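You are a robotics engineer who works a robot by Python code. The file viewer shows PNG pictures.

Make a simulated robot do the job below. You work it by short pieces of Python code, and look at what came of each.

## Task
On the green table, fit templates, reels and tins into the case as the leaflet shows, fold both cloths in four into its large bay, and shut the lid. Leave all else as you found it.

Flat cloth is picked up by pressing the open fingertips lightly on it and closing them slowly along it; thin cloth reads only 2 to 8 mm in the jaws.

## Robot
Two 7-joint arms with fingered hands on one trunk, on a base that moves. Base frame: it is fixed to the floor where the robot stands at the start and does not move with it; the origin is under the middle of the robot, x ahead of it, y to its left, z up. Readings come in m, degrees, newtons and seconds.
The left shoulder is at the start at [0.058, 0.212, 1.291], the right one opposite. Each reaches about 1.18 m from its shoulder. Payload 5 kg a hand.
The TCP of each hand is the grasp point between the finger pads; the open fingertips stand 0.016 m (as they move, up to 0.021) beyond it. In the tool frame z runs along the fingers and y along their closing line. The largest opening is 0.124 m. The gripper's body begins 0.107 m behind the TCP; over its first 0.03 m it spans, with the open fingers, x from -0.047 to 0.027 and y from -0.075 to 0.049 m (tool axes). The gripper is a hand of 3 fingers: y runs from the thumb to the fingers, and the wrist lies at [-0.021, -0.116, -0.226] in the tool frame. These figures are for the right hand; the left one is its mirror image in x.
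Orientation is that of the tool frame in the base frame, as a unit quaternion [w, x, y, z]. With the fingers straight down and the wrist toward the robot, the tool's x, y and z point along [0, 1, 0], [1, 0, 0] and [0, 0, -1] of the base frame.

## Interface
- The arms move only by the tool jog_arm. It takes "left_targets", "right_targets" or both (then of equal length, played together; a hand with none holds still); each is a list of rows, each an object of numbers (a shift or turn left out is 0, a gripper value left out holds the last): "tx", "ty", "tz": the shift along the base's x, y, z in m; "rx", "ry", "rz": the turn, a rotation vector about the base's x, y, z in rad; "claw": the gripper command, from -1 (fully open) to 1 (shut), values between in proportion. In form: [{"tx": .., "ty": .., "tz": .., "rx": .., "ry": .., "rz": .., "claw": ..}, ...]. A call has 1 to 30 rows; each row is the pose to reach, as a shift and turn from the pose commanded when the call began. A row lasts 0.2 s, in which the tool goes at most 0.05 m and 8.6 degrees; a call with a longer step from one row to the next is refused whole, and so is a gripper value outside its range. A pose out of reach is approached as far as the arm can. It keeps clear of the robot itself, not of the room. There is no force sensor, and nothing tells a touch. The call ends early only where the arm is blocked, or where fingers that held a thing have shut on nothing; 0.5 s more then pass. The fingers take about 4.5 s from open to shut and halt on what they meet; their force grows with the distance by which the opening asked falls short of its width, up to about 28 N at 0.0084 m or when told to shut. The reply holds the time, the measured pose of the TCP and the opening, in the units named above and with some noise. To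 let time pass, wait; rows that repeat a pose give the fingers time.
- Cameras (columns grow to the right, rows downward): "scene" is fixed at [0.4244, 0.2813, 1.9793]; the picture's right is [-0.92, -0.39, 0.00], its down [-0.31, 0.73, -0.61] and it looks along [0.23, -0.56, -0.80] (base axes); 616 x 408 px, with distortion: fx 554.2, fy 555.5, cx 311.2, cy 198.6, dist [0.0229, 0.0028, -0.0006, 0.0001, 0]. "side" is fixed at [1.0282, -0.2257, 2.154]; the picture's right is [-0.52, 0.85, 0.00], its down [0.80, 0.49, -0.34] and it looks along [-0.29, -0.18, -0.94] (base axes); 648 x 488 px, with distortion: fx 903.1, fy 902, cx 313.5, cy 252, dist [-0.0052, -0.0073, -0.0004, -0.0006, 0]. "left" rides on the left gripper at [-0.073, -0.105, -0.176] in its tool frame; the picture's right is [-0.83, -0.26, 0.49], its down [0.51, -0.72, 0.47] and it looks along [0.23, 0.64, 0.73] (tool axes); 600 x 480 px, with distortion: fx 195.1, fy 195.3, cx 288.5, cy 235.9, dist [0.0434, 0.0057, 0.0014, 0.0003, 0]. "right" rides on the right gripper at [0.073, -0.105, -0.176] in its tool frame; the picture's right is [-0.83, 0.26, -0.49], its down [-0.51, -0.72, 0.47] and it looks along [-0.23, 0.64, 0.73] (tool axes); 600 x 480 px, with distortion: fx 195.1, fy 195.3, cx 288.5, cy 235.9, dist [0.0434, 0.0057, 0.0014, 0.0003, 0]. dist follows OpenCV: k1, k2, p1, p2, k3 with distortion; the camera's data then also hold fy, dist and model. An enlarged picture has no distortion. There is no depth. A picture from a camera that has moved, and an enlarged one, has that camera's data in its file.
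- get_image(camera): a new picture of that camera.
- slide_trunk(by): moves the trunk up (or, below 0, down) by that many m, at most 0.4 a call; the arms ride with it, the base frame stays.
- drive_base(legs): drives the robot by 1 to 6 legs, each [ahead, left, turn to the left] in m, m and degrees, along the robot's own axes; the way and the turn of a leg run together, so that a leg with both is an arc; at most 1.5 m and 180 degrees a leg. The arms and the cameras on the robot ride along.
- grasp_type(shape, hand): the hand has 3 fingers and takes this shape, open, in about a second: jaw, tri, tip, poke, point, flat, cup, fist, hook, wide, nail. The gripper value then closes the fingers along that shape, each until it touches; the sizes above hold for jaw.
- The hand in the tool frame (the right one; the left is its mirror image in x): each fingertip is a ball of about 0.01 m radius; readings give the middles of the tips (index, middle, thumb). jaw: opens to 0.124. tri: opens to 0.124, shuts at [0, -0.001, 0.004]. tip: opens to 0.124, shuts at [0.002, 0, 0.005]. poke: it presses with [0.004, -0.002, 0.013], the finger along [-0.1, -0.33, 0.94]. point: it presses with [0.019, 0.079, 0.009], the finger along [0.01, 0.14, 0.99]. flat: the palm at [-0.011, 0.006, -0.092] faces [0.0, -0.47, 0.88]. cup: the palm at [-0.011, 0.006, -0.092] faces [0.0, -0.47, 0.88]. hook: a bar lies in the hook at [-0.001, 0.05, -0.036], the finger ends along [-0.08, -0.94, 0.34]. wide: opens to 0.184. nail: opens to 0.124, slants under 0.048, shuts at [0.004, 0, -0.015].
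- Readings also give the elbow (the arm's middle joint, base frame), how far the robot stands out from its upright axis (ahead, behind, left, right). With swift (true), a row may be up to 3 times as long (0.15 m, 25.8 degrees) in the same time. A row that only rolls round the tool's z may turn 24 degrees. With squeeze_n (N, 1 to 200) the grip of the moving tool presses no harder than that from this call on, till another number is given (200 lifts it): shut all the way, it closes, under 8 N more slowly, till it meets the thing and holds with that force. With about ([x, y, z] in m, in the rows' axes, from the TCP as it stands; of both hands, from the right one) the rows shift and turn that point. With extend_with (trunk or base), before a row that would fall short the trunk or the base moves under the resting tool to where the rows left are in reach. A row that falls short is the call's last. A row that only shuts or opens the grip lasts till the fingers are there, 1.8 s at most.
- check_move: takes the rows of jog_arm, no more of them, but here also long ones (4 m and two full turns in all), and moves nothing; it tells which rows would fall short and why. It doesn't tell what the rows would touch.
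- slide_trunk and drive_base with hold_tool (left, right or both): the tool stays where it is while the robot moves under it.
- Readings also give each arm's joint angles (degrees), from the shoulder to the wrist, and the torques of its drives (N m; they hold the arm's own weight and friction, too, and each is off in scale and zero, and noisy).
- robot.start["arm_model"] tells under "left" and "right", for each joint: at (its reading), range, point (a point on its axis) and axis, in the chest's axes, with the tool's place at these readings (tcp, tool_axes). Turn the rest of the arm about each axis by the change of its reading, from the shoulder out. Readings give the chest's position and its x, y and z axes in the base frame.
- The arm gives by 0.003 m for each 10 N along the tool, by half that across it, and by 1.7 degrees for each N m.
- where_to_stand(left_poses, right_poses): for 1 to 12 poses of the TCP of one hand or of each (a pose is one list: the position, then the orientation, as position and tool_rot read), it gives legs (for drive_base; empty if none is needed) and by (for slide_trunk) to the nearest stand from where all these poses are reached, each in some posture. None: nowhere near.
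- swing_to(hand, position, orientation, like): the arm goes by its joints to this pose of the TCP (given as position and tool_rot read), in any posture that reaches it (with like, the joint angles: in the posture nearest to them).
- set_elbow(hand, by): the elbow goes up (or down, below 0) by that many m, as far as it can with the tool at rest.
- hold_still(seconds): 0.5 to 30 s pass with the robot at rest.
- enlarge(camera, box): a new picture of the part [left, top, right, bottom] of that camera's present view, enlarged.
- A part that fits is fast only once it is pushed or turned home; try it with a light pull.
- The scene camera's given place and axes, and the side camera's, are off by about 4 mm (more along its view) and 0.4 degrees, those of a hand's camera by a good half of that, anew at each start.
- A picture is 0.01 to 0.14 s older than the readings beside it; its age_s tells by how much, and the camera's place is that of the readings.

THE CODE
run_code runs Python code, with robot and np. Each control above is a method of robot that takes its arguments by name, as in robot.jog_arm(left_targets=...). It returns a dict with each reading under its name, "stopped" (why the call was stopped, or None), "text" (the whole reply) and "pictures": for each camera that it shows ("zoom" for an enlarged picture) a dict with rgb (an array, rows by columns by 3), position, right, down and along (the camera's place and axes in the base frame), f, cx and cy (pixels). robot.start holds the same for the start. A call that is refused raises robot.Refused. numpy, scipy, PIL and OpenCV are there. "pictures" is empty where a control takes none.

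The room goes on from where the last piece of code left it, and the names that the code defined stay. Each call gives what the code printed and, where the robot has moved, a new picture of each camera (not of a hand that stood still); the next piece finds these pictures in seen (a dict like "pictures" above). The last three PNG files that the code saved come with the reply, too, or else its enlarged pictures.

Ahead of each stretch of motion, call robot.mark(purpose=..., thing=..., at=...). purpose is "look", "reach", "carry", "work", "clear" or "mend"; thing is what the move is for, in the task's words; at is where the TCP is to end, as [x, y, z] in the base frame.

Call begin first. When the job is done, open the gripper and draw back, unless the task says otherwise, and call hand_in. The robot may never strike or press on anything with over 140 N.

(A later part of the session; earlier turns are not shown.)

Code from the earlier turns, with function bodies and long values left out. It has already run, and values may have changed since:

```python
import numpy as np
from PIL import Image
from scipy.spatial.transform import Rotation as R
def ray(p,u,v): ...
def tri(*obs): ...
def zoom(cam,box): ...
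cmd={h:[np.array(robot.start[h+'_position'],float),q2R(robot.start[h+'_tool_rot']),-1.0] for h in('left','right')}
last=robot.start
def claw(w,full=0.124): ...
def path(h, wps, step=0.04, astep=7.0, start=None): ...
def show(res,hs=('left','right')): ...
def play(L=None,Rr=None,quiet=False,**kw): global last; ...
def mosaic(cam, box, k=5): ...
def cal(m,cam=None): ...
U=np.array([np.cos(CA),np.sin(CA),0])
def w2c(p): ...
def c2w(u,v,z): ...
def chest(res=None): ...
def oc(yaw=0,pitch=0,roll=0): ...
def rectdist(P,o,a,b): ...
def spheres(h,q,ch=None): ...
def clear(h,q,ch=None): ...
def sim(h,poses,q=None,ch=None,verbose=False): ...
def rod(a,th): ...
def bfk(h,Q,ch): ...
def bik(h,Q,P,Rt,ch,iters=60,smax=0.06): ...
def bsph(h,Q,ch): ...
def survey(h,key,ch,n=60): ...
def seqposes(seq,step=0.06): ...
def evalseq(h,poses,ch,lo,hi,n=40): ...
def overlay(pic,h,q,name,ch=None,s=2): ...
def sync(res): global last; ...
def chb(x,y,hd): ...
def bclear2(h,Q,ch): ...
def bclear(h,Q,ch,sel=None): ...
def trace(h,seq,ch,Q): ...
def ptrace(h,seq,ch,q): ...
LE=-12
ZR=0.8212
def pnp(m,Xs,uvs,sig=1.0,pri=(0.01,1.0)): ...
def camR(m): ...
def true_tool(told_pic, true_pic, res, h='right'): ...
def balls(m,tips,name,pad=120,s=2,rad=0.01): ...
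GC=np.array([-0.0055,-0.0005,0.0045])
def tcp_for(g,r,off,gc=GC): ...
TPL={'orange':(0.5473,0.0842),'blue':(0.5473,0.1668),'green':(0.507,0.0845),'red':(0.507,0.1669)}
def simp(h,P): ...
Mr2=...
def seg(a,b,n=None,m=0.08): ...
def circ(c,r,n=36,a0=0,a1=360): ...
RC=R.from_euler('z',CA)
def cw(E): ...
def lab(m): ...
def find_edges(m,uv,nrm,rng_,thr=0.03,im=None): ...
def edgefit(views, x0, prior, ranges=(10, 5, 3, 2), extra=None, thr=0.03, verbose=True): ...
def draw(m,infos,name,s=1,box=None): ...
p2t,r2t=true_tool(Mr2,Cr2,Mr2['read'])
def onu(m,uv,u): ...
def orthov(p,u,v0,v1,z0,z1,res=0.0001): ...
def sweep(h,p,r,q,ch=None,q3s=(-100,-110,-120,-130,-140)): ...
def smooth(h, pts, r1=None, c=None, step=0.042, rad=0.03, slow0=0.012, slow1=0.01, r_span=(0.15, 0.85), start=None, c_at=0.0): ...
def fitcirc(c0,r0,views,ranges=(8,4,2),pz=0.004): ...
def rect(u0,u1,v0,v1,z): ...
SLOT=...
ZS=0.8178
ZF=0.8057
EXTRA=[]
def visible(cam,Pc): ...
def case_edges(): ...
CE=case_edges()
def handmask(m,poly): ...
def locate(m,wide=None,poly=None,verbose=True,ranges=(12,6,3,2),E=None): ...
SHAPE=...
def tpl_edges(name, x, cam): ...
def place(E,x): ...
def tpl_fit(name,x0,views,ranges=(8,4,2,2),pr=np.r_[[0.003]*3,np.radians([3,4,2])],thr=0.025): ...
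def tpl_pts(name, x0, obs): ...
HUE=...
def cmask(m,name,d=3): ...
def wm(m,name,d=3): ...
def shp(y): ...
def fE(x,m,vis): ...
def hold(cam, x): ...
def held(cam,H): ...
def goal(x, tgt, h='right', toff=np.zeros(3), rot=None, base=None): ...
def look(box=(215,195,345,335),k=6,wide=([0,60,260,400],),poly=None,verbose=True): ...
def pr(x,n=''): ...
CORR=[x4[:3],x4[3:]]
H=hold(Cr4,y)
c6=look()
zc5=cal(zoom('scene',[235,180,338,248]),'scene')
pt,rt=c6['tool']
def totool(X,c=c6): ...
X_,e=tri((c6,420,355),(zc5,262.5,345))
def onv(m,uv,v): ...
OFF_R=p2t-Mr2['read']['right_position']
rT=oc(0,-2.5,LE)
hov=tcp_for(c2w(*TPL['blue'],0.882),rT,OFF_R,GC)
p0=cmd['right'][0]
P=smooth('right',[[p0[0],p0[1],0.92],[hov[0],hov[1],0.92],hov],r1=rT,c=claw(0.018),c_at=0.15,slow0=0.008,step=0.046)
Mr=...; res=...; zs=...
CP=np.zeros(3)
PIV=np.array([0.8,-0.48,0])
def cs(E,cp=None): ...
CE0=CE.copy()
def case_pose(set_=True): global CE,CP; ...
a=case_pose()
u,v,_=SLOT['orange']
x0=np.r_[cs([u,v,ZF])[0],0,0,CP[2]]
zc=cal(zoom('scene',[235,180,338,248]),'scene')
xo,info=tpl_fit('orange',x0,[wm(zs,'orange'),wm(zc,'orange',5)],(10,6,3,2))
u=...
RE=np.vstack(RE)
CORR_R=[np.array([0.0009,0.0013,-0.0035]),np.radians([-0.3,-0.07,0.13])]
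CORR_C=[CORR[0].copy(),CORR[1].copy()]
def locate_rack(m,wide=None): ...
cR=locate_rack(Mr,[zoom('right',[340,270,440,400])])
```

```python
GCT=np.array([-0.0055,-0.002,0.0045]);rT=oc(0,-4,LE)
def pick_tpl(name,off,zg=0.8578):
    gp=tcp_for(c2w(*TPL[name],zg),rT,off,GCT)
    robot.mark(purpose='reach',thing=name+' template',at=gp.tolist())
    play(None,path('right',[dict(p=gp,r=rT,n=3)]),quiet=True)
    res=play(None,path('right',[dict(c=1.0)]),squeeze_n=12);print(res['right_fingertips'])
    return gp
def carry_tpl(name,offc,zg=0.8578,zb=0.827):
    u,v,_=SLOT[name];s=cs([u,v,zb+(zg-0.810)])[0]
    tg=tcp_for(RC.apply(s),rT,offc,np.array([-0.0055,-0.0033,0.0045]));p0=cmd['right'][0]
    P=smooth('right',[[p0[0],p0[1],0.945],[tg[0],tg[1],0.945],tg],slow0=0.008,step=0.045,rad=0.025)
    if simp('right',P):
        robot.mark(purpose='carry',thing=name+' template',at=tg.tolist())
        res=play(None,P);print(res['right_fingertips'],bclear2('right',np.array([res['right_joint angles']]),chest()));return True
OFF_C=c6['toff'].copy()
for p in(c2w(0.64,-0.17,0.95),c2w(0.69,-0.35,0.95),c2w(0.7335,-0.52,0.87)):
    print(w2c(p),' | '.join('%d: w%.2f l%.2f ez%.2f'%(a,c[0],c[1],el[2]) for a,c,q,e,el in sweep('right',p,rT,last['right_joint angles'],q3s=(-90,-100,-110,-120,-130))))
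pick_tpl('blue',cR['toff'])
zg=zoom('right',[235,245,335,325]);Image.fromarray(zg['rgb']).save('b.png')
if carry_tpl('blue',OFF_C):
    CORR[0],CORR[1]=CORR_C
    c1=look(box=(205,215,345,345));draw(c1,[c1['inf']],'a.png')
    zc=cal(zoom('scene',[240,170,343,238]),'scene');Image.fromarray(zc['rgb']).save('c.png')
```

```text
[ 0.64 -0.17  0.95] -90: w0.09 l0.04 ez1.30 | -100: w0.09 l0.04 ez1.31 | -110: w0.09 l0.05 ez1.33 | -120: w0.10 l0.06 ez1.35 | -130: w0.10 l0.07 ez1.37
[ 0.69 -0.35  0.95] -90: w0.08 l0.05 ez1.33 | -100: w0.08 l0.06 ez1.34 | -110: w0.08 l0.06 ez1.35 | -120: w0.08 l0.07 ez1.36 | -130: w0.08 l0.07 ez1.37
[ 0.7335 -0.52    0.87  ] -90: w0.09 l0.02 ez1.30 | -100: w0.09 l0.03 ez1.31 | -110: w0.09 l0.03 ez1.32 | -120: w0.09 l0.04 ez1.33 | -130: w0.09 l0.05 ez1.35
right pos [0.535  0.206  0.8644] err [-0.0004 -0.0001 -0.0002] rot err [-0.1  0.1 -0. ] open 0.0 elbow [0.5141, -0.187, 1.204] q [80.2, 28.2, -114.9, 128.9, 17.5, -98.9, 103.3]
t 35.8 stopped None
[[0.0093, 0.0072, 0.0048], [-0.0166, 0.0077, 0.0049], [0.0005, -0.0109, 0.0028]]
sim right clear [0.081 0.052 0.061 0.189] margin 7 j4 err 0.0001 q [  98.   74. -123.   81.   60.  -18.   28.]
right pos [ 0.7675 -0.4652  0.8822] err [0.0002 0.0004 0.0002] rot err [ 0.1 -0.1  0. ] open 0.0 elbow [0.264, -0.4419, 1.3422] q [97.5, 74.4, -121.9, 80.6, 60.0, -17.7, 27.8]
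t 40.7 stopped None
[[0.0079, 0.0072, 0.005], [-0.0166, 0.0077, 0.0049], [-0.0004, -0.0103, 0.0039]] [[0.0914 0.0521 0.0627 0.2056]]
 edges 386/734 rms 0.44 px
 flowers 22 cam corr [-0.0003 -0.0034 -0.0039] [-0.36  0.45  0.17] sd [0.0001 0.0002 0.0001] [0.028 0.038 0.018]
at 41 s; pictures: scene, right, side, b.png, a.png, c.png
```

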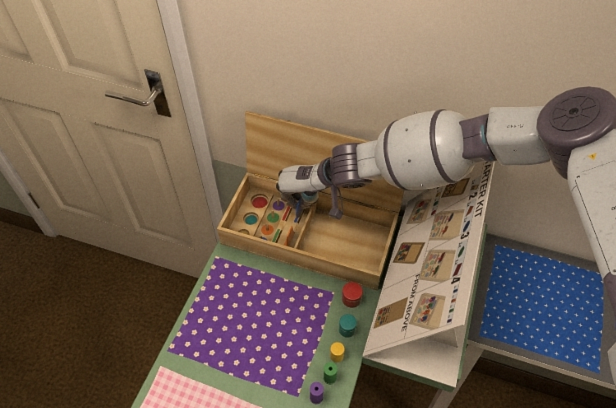

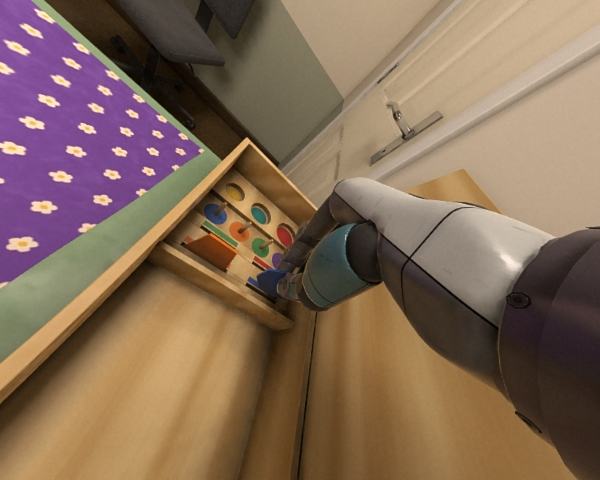

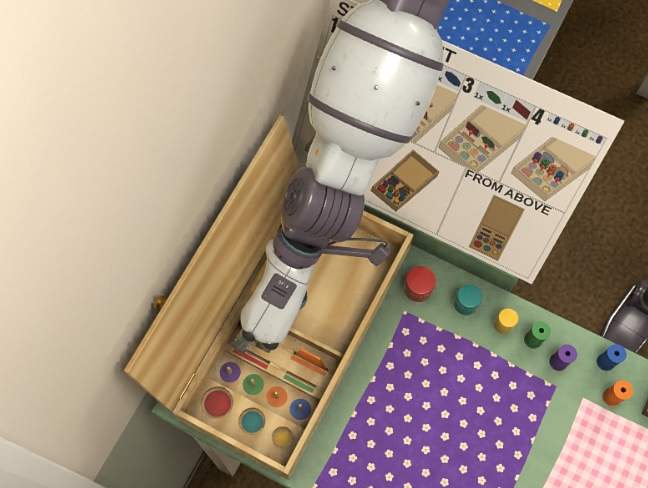

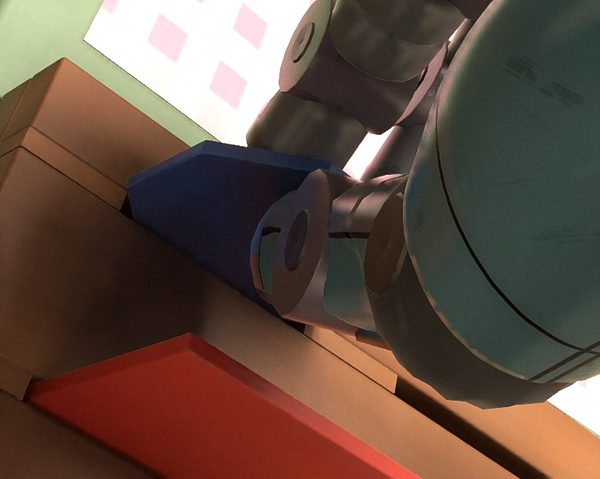

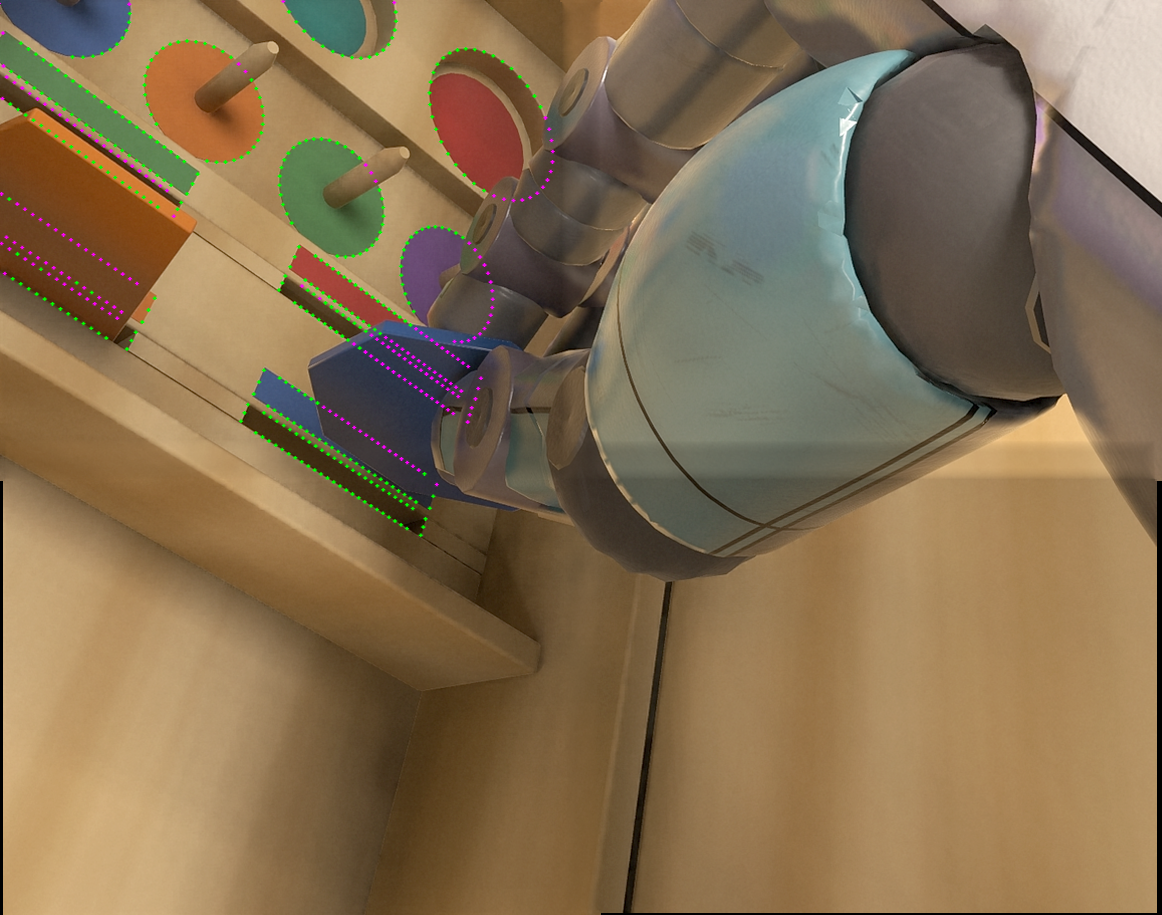

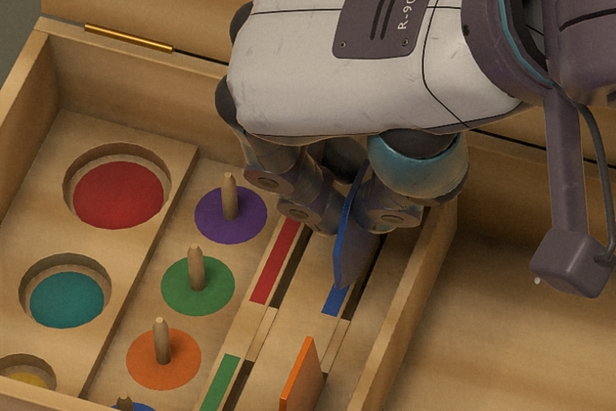

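```python
def octo(a): 
    h=a*np.tan(np.pi/8);return [(h,0),(a,a-h),(a,a+h),(h,2*a),(-h,2*a),(-a,a+h),(-a,a-h),(-h,0)]
SHAPE['blue']=octo(0.0279)
xb=tpl_pts('blue',np.r_[0.7323,-0.523,0.827,0,0,0],[(c1,0,-1,(361,459)),(c1,1,-1,(323,434)),(c1,2,-1,(309,367)),(c1,3,-1,(380,333)),(c1,3,1,(387,321))][:0]+[(c1,1,-1,(309,367)),(c1,0,-1,(323,434)),(c1,2,-1,(380,333)),(c1,2,1,(387,321)),(zc,1,-1,(340,288)),(zc,2,-1,(339,240))])
HUE['blue']=(100,135,50)
xb2,info=tpl_fit('blue',xb,[wm(c1,'blue'),wm(zc,'blue',4)],(6,4,3,2))
draw(c1,[info[0]],'a.png',s=3,box=[280,290,580,540]);draw(zc,[info[1]],'b.png',s=4,box=[290,150,420,320])
```

```text
pts [ 0.7338 -0.5227  0.8276] [ 0.62  0.52 -1.44] [ 0.1  1.4 -0.3 -0.7  4.1  0.5  2.1 -0.7 -0.1 -0.6 -0.5 14.6]
 edges 58/180 rms 0.35 px
 edges 55/180 rms 0.32 px
 pose [ 0.7335 -0.5227  0.8284] [-0.42  0.89 -0.68] sd [0.0001 0.0002 0.0002] [0.36 0.13 0.19]
at 41 s; pictures: a.png, b.png
```

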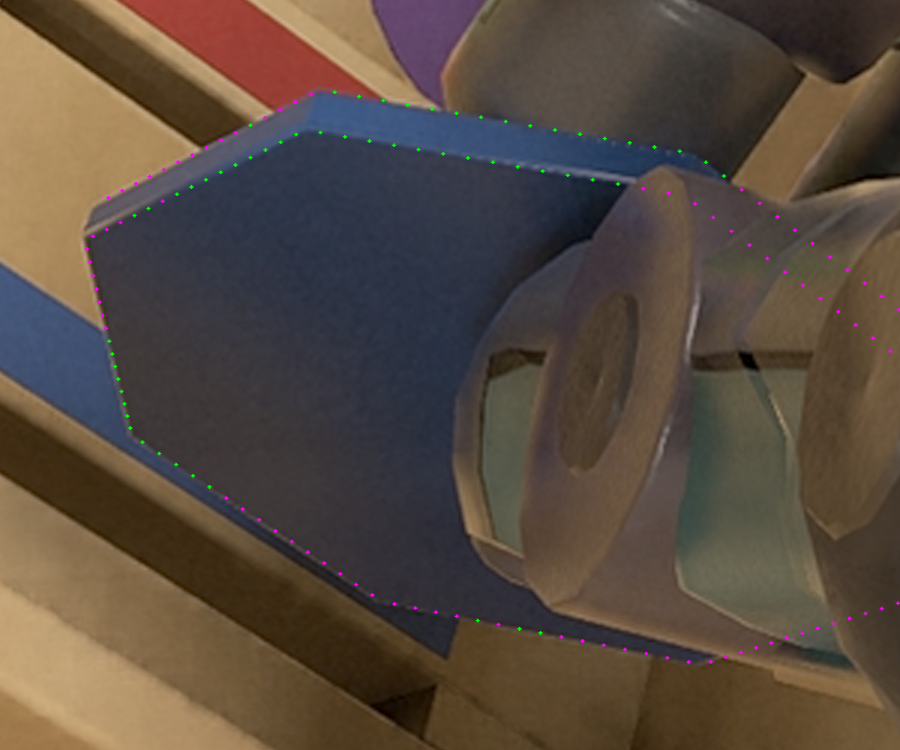

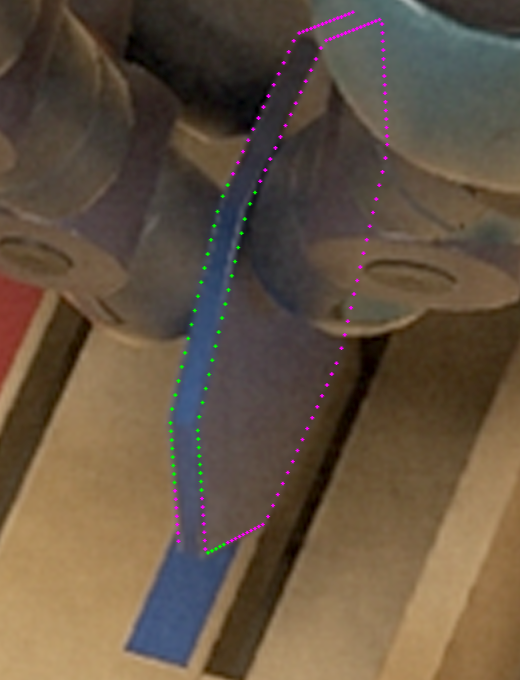

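```python
def nomask(m):
    o=dict(m);o.pop('mask',None);return o
xb3,info=tpl_fit('blue',xb2,[nomask(c1),nomask(zc)],(2,2,1.5))
def mouth(name,x,c,zbox,dz=0.0028):
    global H
    H=hold(c,x);u,v,_=SLOT[name];s=cs([u,v,ZS+dz])[0]
    p1,r1=goal(x,s,toff=c['toff'],rot=R.from_euler('z',CP[2])*R.from_rotvec(x[3:6]).inv())
    e=np.array(c['read']['right_position'])-cmd['right'][0]
    p1=p1+0.5*e   # half of the present tracking error does not repeat
    robot.mark(purpose='carry',thing=name+' template',at=(p1-[0,0,0.011]).tolist())
    play(None,path('right',[dict(p=p1,r=r1,n=2)]))
    c2=look(box=(205,215,345,345));x2=held(c2,H);pr(x2,'by hand camera');z=cal(zoom('scene',zbox),'scene')
    x3,info=tpl_fit(name,x2,[nomask(c2),nomask(z)],(3,2,1.5));print('slot',s)
    uv=info[0][0];draw(c2,[info[0]],'a.png',s=2.5,box=[*(uv.min(0)-40),*(uv.max(0)+40)]);uv=info[1][0];draw(z,[info[1]],'b.png',s=3,box=[*(uv.min(0)-40),*(uv.max(0)+40)])
    return c2,(x2+x3)/2,s
def insert(name,x,s,zb,zbox):
    d=RC.apply([s[0]-x[0],s[1]-x[1],0]);p0=cmd['right'][0]
    play(None,path('right',[dict(p=p0+d-[0,0,0.001]),dict(p=p0+d+[0,0,zb-x[2]],n=3)]))
    c2=look(box=(205,215,345,345));x2=held(c2,H);pr(x2,'by hand camera');z=cal(zoom('scene',zbox),'scene')
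    x3,info=tpl_fit(name,x2,[nomask(c2),nomask(z)],(3,2,1.5))
    uv=info[0][0];draw(c2,[info[0]],'a.png',s=2.5,box=[*(uv.min(0)-40),*(uv.max(0)+40)]);uv=info[1][0];draw(z,[info[1]],'b.png',s=3,box=[*(uv.min(0)-40),*(uv.max(0)+40)])
    print('tips',w2c(c2['tool'][0]+c2['tool'][1].apply(last['right_fingertips'])))
    return c2,x3
c2,x2,s=mouth('blue',xb3,c1,[240,170,343,238])
if abs(x2[0]-s[0])<0.0012 and abs(x2[1]-s[1])<0.002 and abs(np.degrees(x2[5]-CP[2]))<0.8:
    c3,x3=insert('blue',x2,s,0.8085,[240,170,343,238])
```

```text
edges 131/180 rms 0.52 px
 edges 115/180 rms 0.51 px
 pose [ 0.7334 -0.5228  0.8285] [-0.63  0.96 -0.69] sd [0.0001 0.0001 0.0001] [0.25 0.09 0.09]
right pos [ 0.7655 -0.4671  0.8739] err [-0.0001 -0.0012 -0.0004] rot err [ 0.1 -0.1 -0. ] open 0.0 elbow [0.2641, -0.4419, 1.3391] q [96.5, 74.4, -122.2, 79.7, 61.2, -14.8, 26.7]
t 41.4 stopped None
 edges 342/728 rms 0.47 px
 flowers 24 cam corr [-0.0005 -0.0036 -0.0038] [-0.39  0.49  0.18] sd [0.0001 0.0002 0.0001] [0.026 0.037 0.018]
by hand camera [ 0.7321 -0.5236  0.82  ] [0.16 0.01 0.1 ]
 edges 123/180 rms 0.53 px
 edges 135/180 rms 0.44 px
 pose [ 0.7321 -0.5235  0.8197] [0.69 0.29 0.02] sd [0.0001 0.0002 0.0001] [0.28 0.08 0.11]
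slot [ 0.7325 -0.5227  0.8206]
right pos [ 0.7662 -0.4654  0.8631] err [ 0.0003 -0.0004  0.0001] rot err [ 0.3 -0.1 -0. ] open 0.0 elbow [0.269, -0.4399, 1.3339] q [94.7, 73.8, -121.5, 78.9, 59.4, -14.0, 28.8]
t 42.5 stopped None
 edges 287/728 rms 0.46 px
 flowers 23 cam corr [-0.0004 -0.0035 -0.0037] [-0.39  0.49  0.19] sd [0.0001 0.0002 0.0001] [0.026 0.038 0.019]
by hand camera [ 0.7328 -0.522   0.8091] [ 0.21 -0.    0.11]
 edges 96/151 rms 0.53 px
 edges 122/159 rms 0.44 px
 pose [ 0.7329 -0.5217  0.8085] [1.27 0.34 0.28] sd [0.0001 0.0002 0.0001] [0.31 0.13 0.11]
tips [[ 0.7414 -0.5098  0.8531]
 [ 0.7419 -0.5337  0.8581]
 [ 0.7226 -0.5173  0.8545]]
at 43 s; pictures: scene, right, side, a.png, b.png
```

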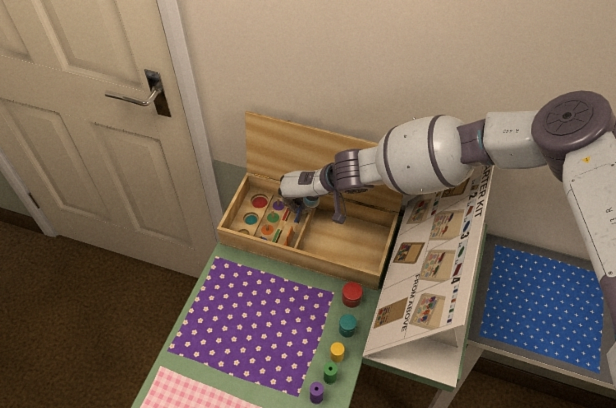

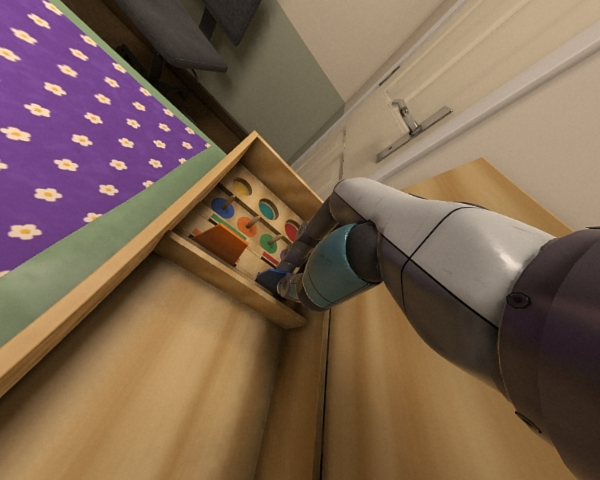

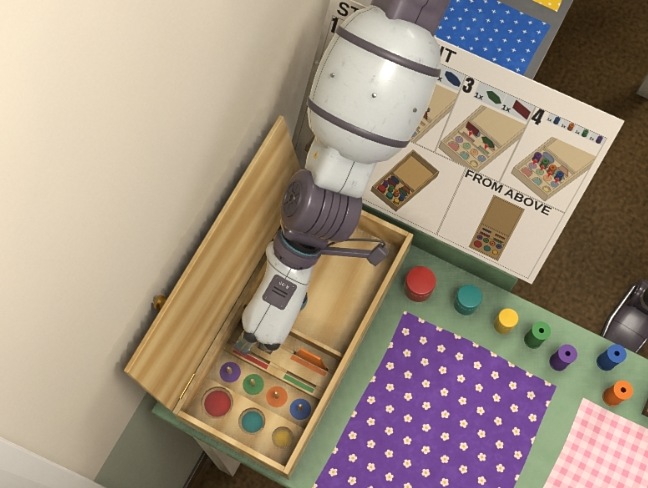

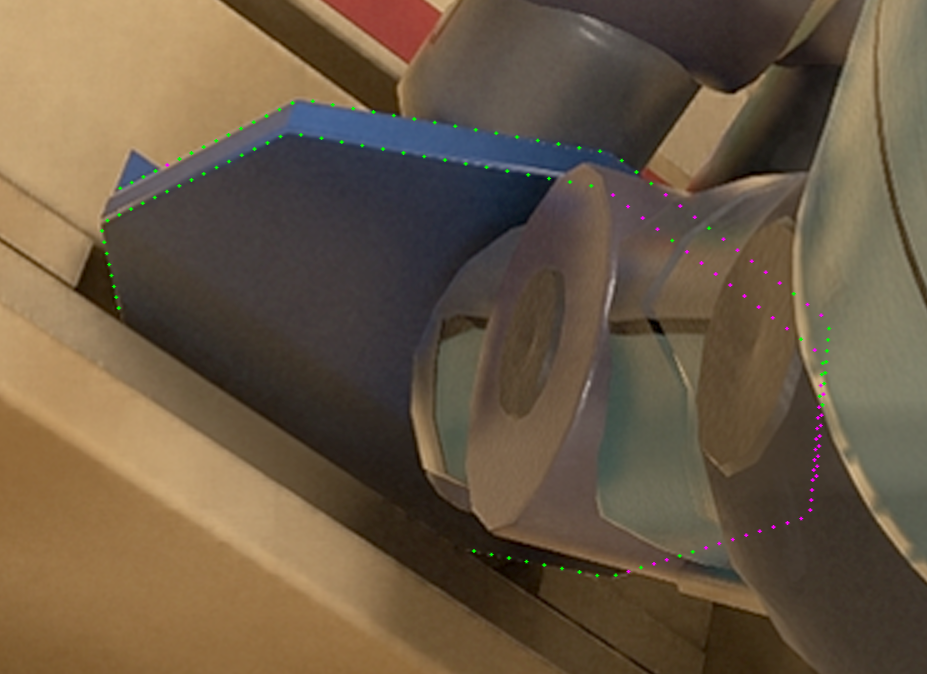

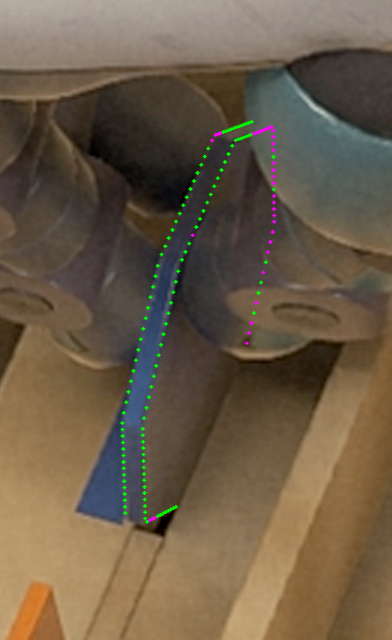

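```python
def release_and_go(name,nxt,w=0.0125,shift=0.0015):
    p0=cmd['right'][0]
    robot.mark(purpose='clear',thing=name+' template',at=(p0+[0,0,0.05]).tolist())
    res=play(None,path('right',[dict(p=p0+shift*U,c=claw(w),n=1),dict(n=2)]));print(res['right_fingertips'])
    p0=cmd['right'][0];hov,r,cw_,thing=nxt
    P=smooth('right',[[p0[0],p0[1],0.92],[hov[0],hov[1],0.92],hov],r1=r,c=claw(cw_),c_at=0.15,slow0=0.008,step=0.046)
    if simp('right',P):
        robot.mark(purpose='reach',thing=thing,at=hov.tolist())
        res=play(None,P);print(bclear2('right',np.array([res['right_joint angles']]),chest()));return True
OFF_C=c3['toff'].copy()
hov=tcp_for(c2w(*TPL['green'],0.882),rT,np.array([0.0015,0.0008,-0.003]),GCT)
if release_and_go('blue',(hov,rT,0.018,'green template')):
    a=case_pose()
    zc=cal(zoom('scene',[235,180,338,248]),'scene');u,v,_=SLOT['blue'];x0=np.r_[cs([u,v,ZF])[0],0,0,CP[2]]
    xo,info=tpl_fit('blue',x0,[a,zc],(5,3,2));print(x0[:3]);draw(a,[info[0]],'b.png');draw(zc,[info[1]],'c.png',s=1.5)
    Mr=mosaic('right',[160,190,380,400],5);Mr['read']=dict(last)
    cR=locate_rack(Mr,[zoom('right',[340,270,440,400])]);draw(cR,[cR['inf']],'a.png',box=[0,100,1100,900])
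```

```text
right pos [ 0.7672 -0.4649  0.8632] err [-0.0002  0.      0.0002] rot err [ 0.3 -0.1 -0. ] open 0.0105 elbow [0.2689, -0.4391, 1.334] q [94.7, 73.6, -121.4, 78.8, 59.4, -14.0, 28.8]
t 43.6 stopped None
[[0.0083, 0.0162, 0.0051], [-0.0165, 0.0155, 0.0049], [-0.0019, -0.0184, 0.0041]]
sim right clear [0.08  0.021 0.06  0.196] margin 2 j4 err 0.0001 q [  78.   41. -115.  139.   11.  -99.   99.]
right pos [0.5007 0.1218 0.8886] err [0.0001 0.     0.0002] rot err [ 0. -0.  0.] open 0.0154 elbow [0.45, -0.2841, 1.2059] q [77.0, 41.9, -113.2, 139.0, 10.6, -98.8, 97.7]
t 48.0 stopped None
[[0.2385 0.0218 0.2509 0.207 ]]
 edges 703/756 rms 0.19 px
case shift [-0.0013  0.0003] turn 0.14
 edges 98/153 rms 0.38 px
 edges 143/153 rms 0.39 px
 pose [ 0.7321 -0.5217  0.806 ] [-0.02 -0.15  0.28] sd [0.0001 0.0003 0.0002] [0.64 0.13 0.11]
[ 0.7325 -0.5227  0.8057]
 edges 365/498 rms 0.51 px
 flowers 35 cam corr [ 0.0011  0.0016 -0.0043] [-0.49  0.07  0.09] sd [0.0001 0.0001 0.0002] [0.018 0.036 0.01 ]
tool off [ 0.0011  0.0005 -0.0036] tips [[0.5269, 0.0969, 0.8795], [0.5272, 0.0742, 0.8851], [0.4889, 0.0892, 0.8798]]
at 48 s; pictures: scene, right, side, b.png, c.png, a.png
```

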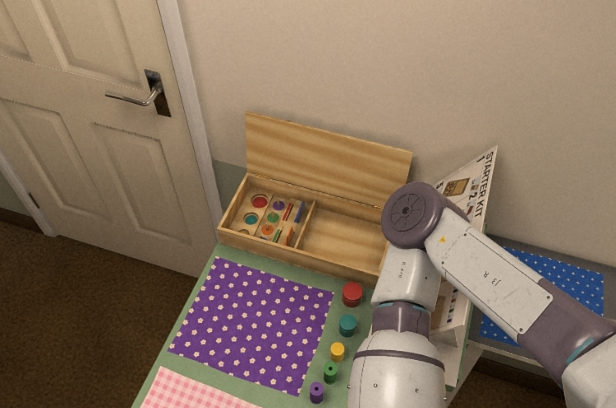

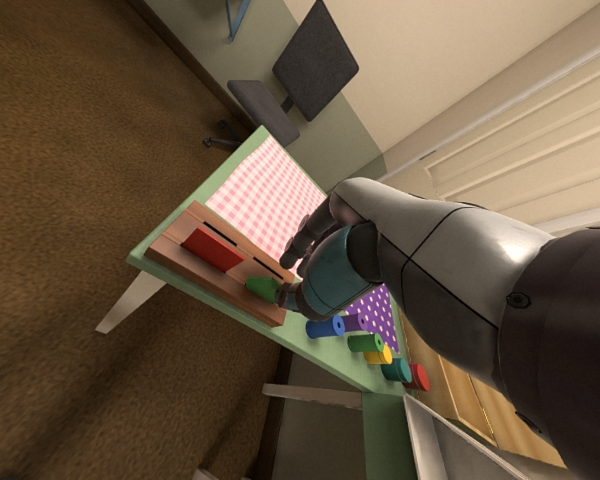

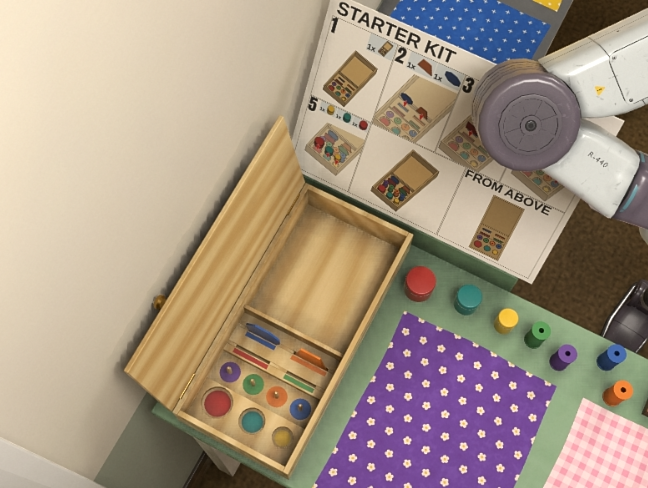

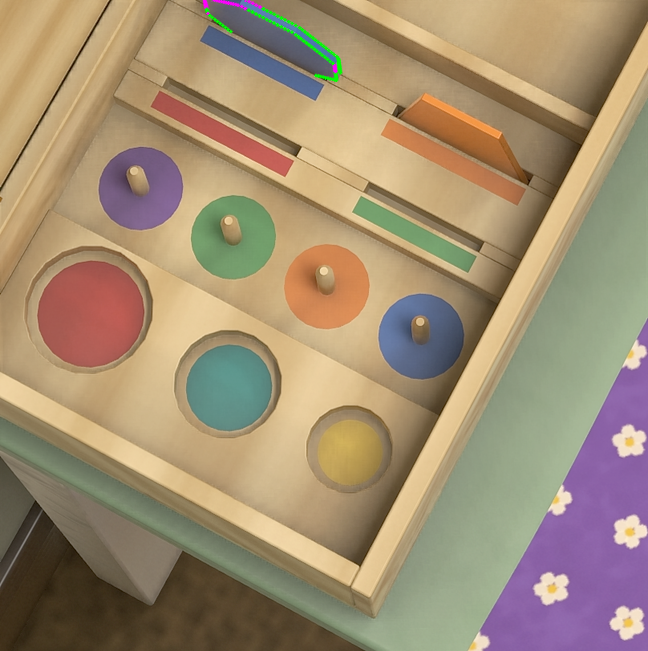

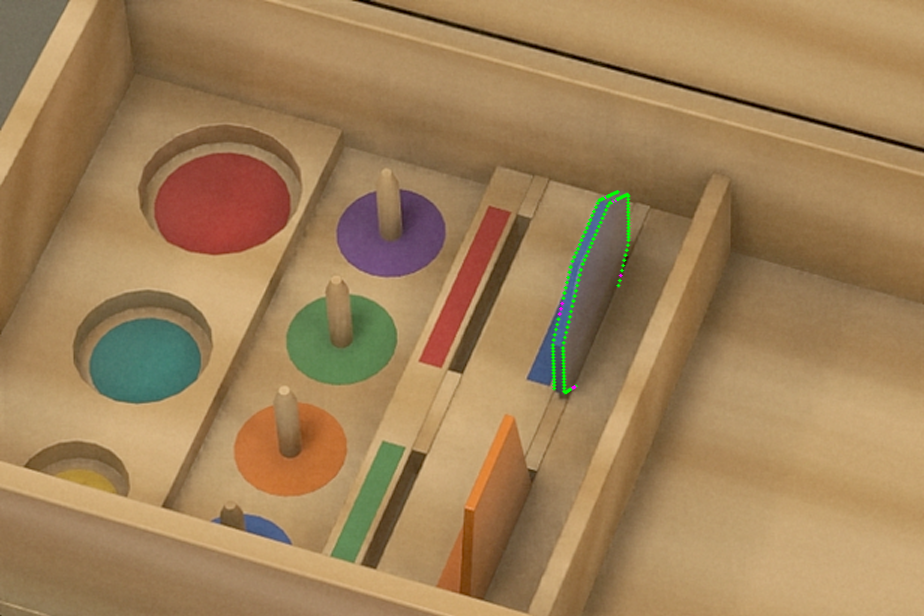

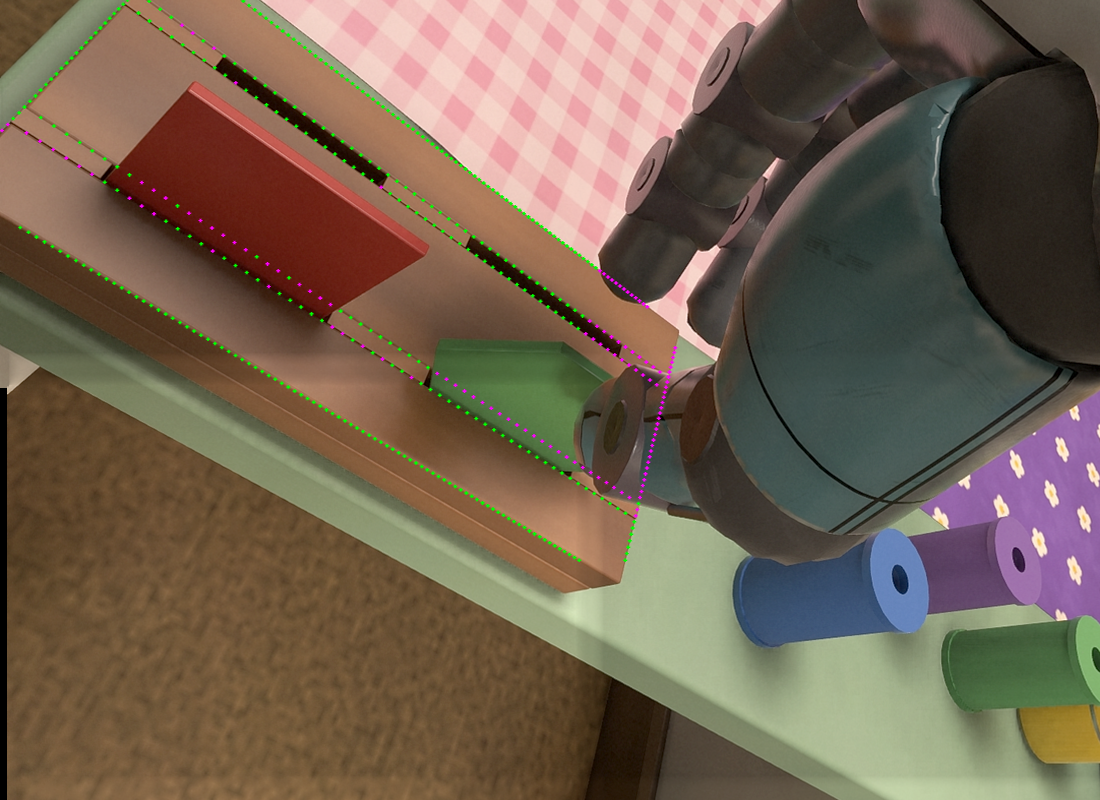

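```python
def elbow(by,h='right'):
    global last
    res=robot.set_elbow(hand=h,by=by);last=res;show(res,[h]);print(bclear2(h,np.array([res[h+'_joint angles']]),chest()));return res
robot.mark(purpose='reach',thing='green template',at=cmd['right'][0].tolist())
elbow(0.08)
pick_tpl('green',cR['toff'],zg=0.858)
EXTRA[:]=[((0.7308,-0.466,0.81),(0.734,-0.415,0.85)),((0.7308,-0.456,0.81),(0.734,-0.425,0.862)),((0.7308,-0.55,0.81),(0.734,-0.494,0.845)),((0.7308,-0.534,0.81),(0.734,-0.51,0.862))]
if carry_tpl('green',OFF_C+[0,0.0004,0],zg=0.858,zb=0.826):
    CORR[0],CORR[1]=CORR_C
    c1=look(box=(205,215,345,345));draw(c1,[c1['inf']],'a.png')
    ZB=[230,185,333,253];zc=cal(zoom('scene',ZB),'scene');Image.fromarray(zc['rgb']).save('c.png')
```

```text
right pos [0.5004 0.1217 0.8878] err [-0.0002 -0.0001 -0.0006] rot err [ 0.  -0.   0.2] open 0.0154 elbow [0.504, -0.2449, 1.2789] q [90.7, 35.6, -128.0, 139.0, 15.8, -95.7, 110.8]
t 49.2 stopped None
[[0.2749 0.0846 0.3141 0.2162]]
right pos [0.5009 0.1219 0.8647] err [-0.0001 -0.0002 -0.0002] rot err [ 0.  -0.   0.2] open 0.0 elbow [0.5039, -0.2399, 1.2661] q [88.8, 34.9, -129.1, 136.7, 13.9, -94.6, 111.5]
t 51.3 stopped None
[[0.008, 0.0063, 0.0055], [-0.0154, 0.0088, 0.0047], [0.0, -0.0112, 0.0039]]
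sim right clear [0.093 0.069 0.143 0.205] margin 1 j4 err 0.0000 q [ 109.   67. -138.   86.   40.  -20.   58.]
right pos [ 0.7936 -0.3817  0.8817] err [-0.0001 -0.0006  0.0001] rot err [ 0.  -0.2  0. ] open 0.0 elbow [0.296, -0.43, 1.3419] q [98.3, 70.5, -121.9, 86.6, 43.9, -24.1, 47.1]
t 55.8 stopped None
[[0.008, 0.0063, 0.0055], [-0.0161, 0.0095, 0.0055], [0.0, -0.0112, 0.0039]] [[0.1023 0.0696 0.1424 0.2046]]
 edges 321/539 rms 0.46 px
 flowers 39 cam corr [ 0.0005 -0.0033 -0.0037] [-0.37  0.44  0.16] sd [0.0002 0.0001 0.0001] [0.02  0.048 0.011]
at 56 s; pictures: scene, right, side, a.png, c.png
```

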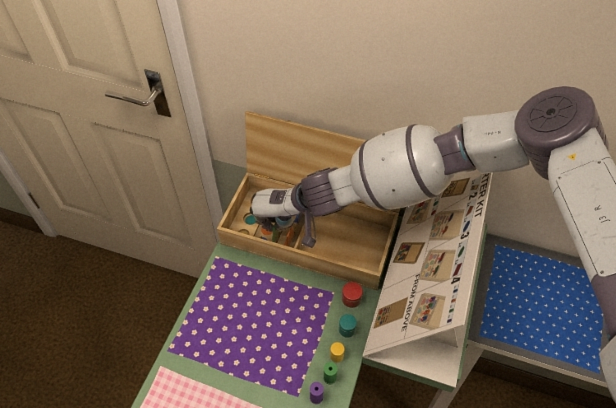

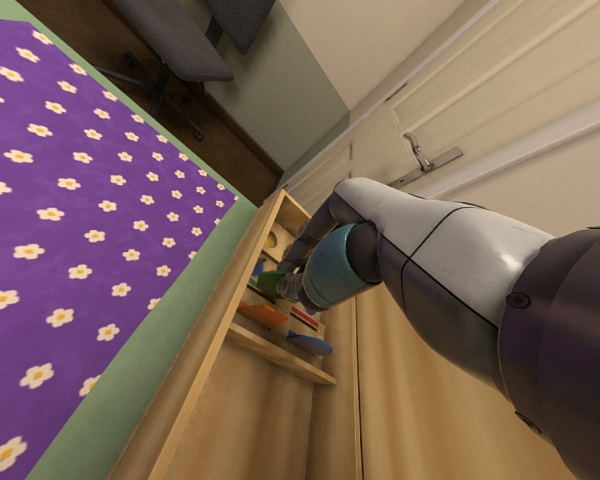

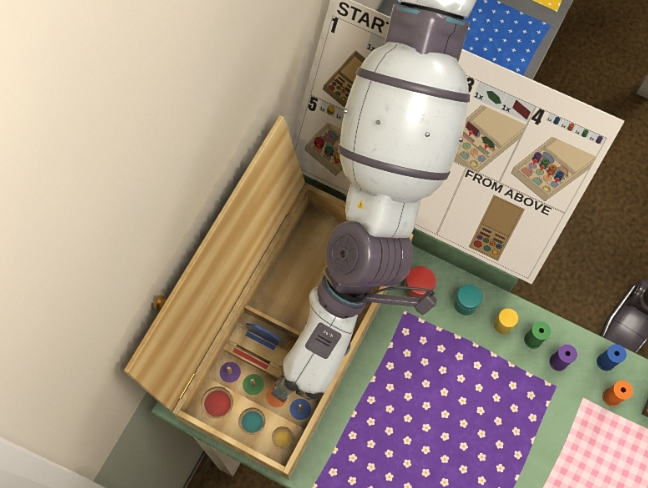

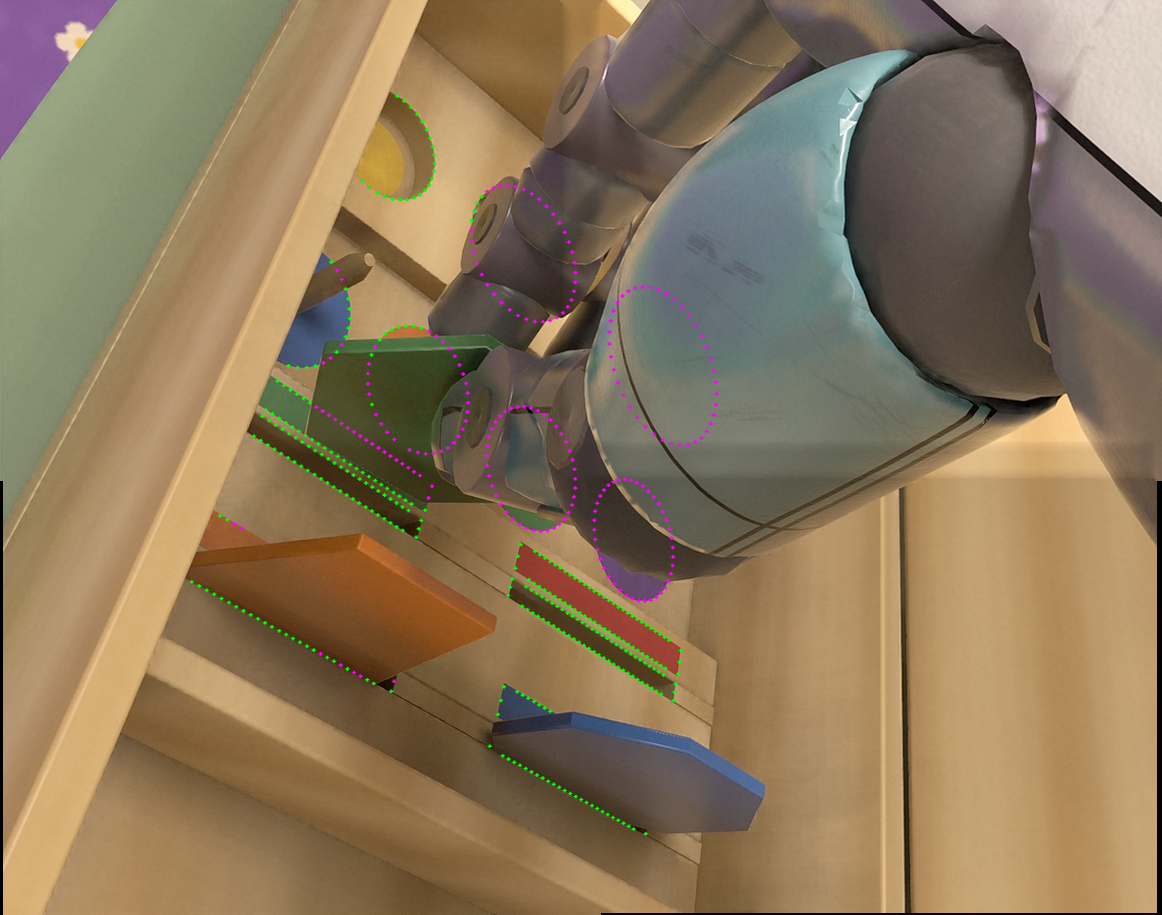

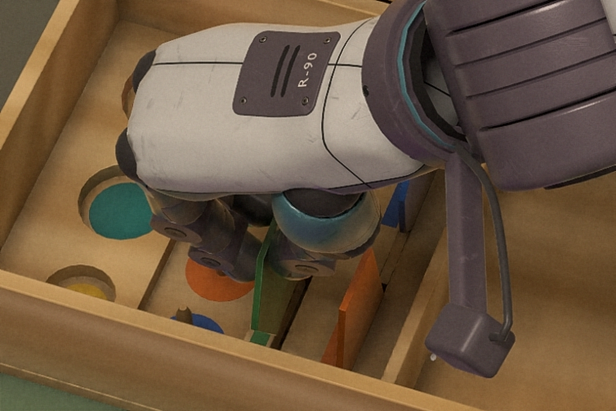

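```python
SHAPE['green']=[(0.0161,0),(0.0322,0.0279),(0.0161,0.0558),(-0.0161,0.0558),(-0.0322,0.0279),(-0.0161,0)]
xg=tpl_pts('green',np.r_[0.7645,-0.440,0.827,0,0,0],[(c1,0,-1,(305,433)),(c1,1,-1,(323,353)),(c1,1,1,(326,341)),(c1,2,1,(491,335)),(c1,5,-1,(419,502)),(zc,1,-1,(258,329)),(zc,2,1,(257,258))])
xg2,info=tpl_fit('green',xg,[nomask(c1),nomask(zc)],(3,2,2,1.5))
draw(c1,[info[0]],'a.png',s=3,box=[280,290,580,540]);draw(zc,[info[1]],'b.png',s=4,box=[210,200,350,370])
```

```text
pts [ 0.7654 -0.4419  0.8258] [-0.06  1.75  2.74] [-1.8  0.4 -0.7  0.4  0.7 -1.2 -0.8  0.4  1.5 -0.  -0.5 -0.4  0.3 -2.1]
 edges 97/168 rms 0.51 px
 edges 152/189 rms 0.39 px
 pose [ 0.7654 -0.4422  0.8256] [-0.94  2.08  3.02] sd [0.0001 0.0001 0.0002] [0.23 0.1  0.11]
at 56 s; pictures: a.png, b.png
```

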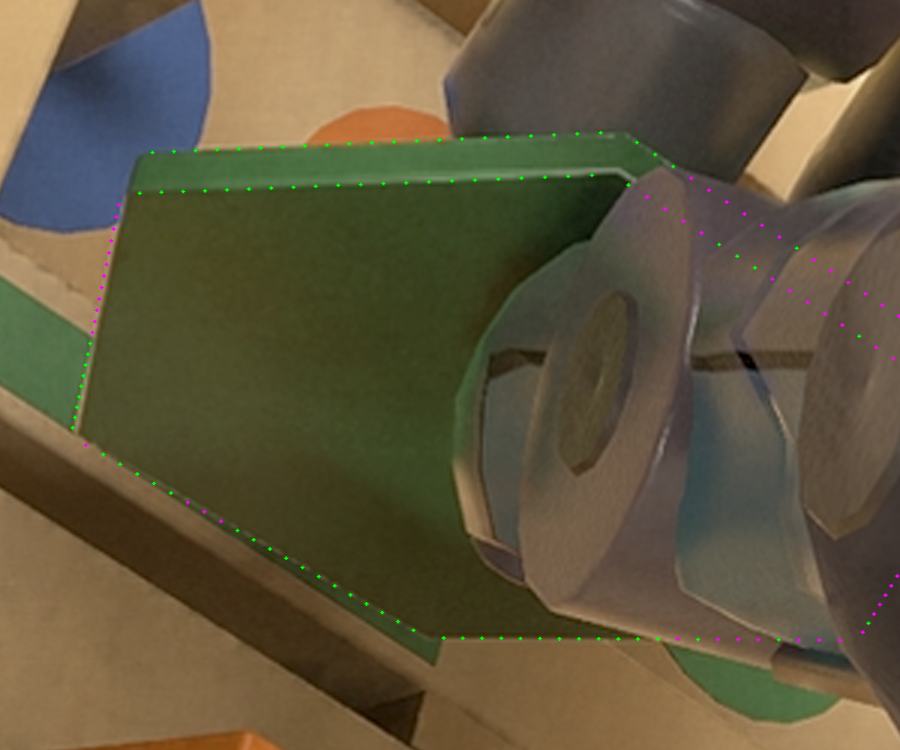

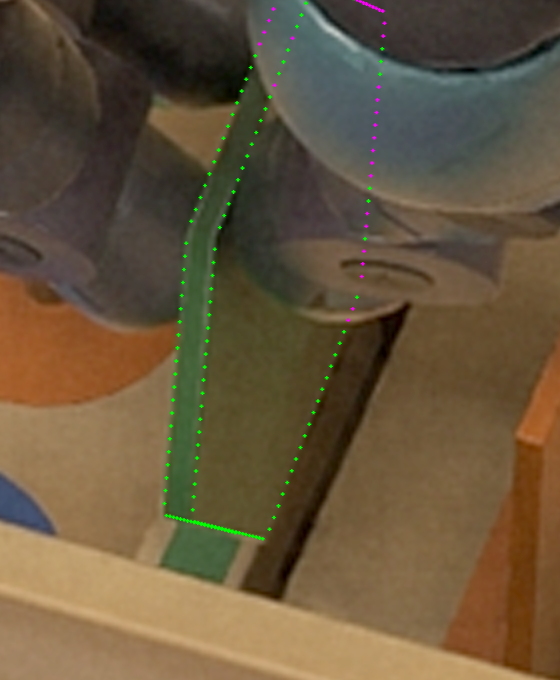

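```python
def mouth(name,x,c,zbox,dz=0.0028,tilt=0):
    global H
    H=hold(c,x);u,v,_=SLOT[name];s=cs([u,v,ZS+dz])[0]
    p1,r1=goal(x,s,toff=c['toff'],rot=R.from_euler('z',CP[2])*R.from_euler('y',tilt,degrees=True)*R.from_rotvec(x[3:6]).inv())
    e=np.array(c['read']['right_position'])-cmd['right'][0]
    p1=p1+0.5*e
    robot.mark(purpose='carry',thing=name+' template',at=(p1-[0,0,0.011]).tolist())
    play(None,path('right',[dict(p=p1,r=r1,n=2)]))
    c2=look(box=(205,215,345,345));x2=held(c2,H);pr(x2,'by hand camera');z=cal(zoom('scene',zbox),'scene')
    x3,info=tpl_fit(name,x2,[nomask(c2),nomask(z)],(3,2,1.5));print('slot',s)
    uv=info[0][0];draw(c2,[info[0]],'a.png',s=2.5,box=[*(uv.min(0)-40),*(uv.max(0)+40)]);uv=info[1][0];draw(z,[info[1]],'b.png',s=3,box=[*(uv.min(0)-40),*(uv.max(0)+40)])
    return c2,(x2+x3)/2,s
c2,x2,s=mouth('green',xg2,c1,ZB,tilt=2.0,dz=0.0025)
if abs(x2[0]-s[0])<0.0012 and abs(x2[1]-s[1])<0.002 and abs(np.degrees(x2[5]-CP[2]))<0.8:
    c3,x3=insert('green',x2,s,0.8098,ZB)
```

```text
right pos [ 0.7918 -0.381   0.8766] err [-0.0001 -0.0007  0.0001] rot err [0.  0.2 0.1] open 0.0 elbow [0.2971, -0.429, 1.3382] q [97.0, 70.3, -120.7, 86.6, 42.8, -25.9, 50.7]
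t 56.7 stopped None
 edges 233/531 rms 0.45 px
 flowers 36 cam corr [ 0.0006 -0.0031 -0.0035] [-0.38  0.42  0.17] sd [0.0002 0.0001 0.0001] [0.023 0.052 0.011]
by hand camera [ 0.7632 -0.4403  0.8208] [-0.    2.32  0.12]
 edges 119/168 rms 0.46 px
 edges 138/189 rms 0.57 px
 pose [ 0.7639 -0.4409  0.8195] [ 0.51  2.57 -0.09] sd [0.0001 0.0001 0.0002] [0.22 0.09 0.1 ]
slot [ 0.7635 -0.4401  0.8203]
right pos [ 0.7926 -0.3797  0.8724] err [0.0008 0.0001 0.0062] rot err [-0.2 -0.   0.2] open 0.0 elbow [0.302, -0.4268, 1.3379] q [97.2, 69.6, -121.9, 86.1, 41.4, -25.2, 52.7]
t 57.9 stopped None
 edges 213/525 rms 0.49 px
 flowers 36 cam corr [ 0.0004 -0.0032 -0.0035] [-0.38  0.44  0.17] sd [0.0002 0.0001 0.0001] [0.022 0.052 0.011]
by hand camera [ 0.7643 -0.4393  0.8164] [-0.18  2.15  0.16]
 edges 92/154 rms 0.55 px
 edges 94/141 rms 0.47 px
 pose [ 0.7635 -0.4401  0.8166] [-1.65  2.97  0.47] sd [0.0001 0.0002 0.0002] [0.3  0.11 0.13]
tips [[ 0.7736 -0.4261  0.8621]
 [ 0.7754 -0.4498  0.8672]
 [ 0.7551 -0.4332  0.8657]]
at 58 s; pictures: scene, right, side, a.png, b.png
```

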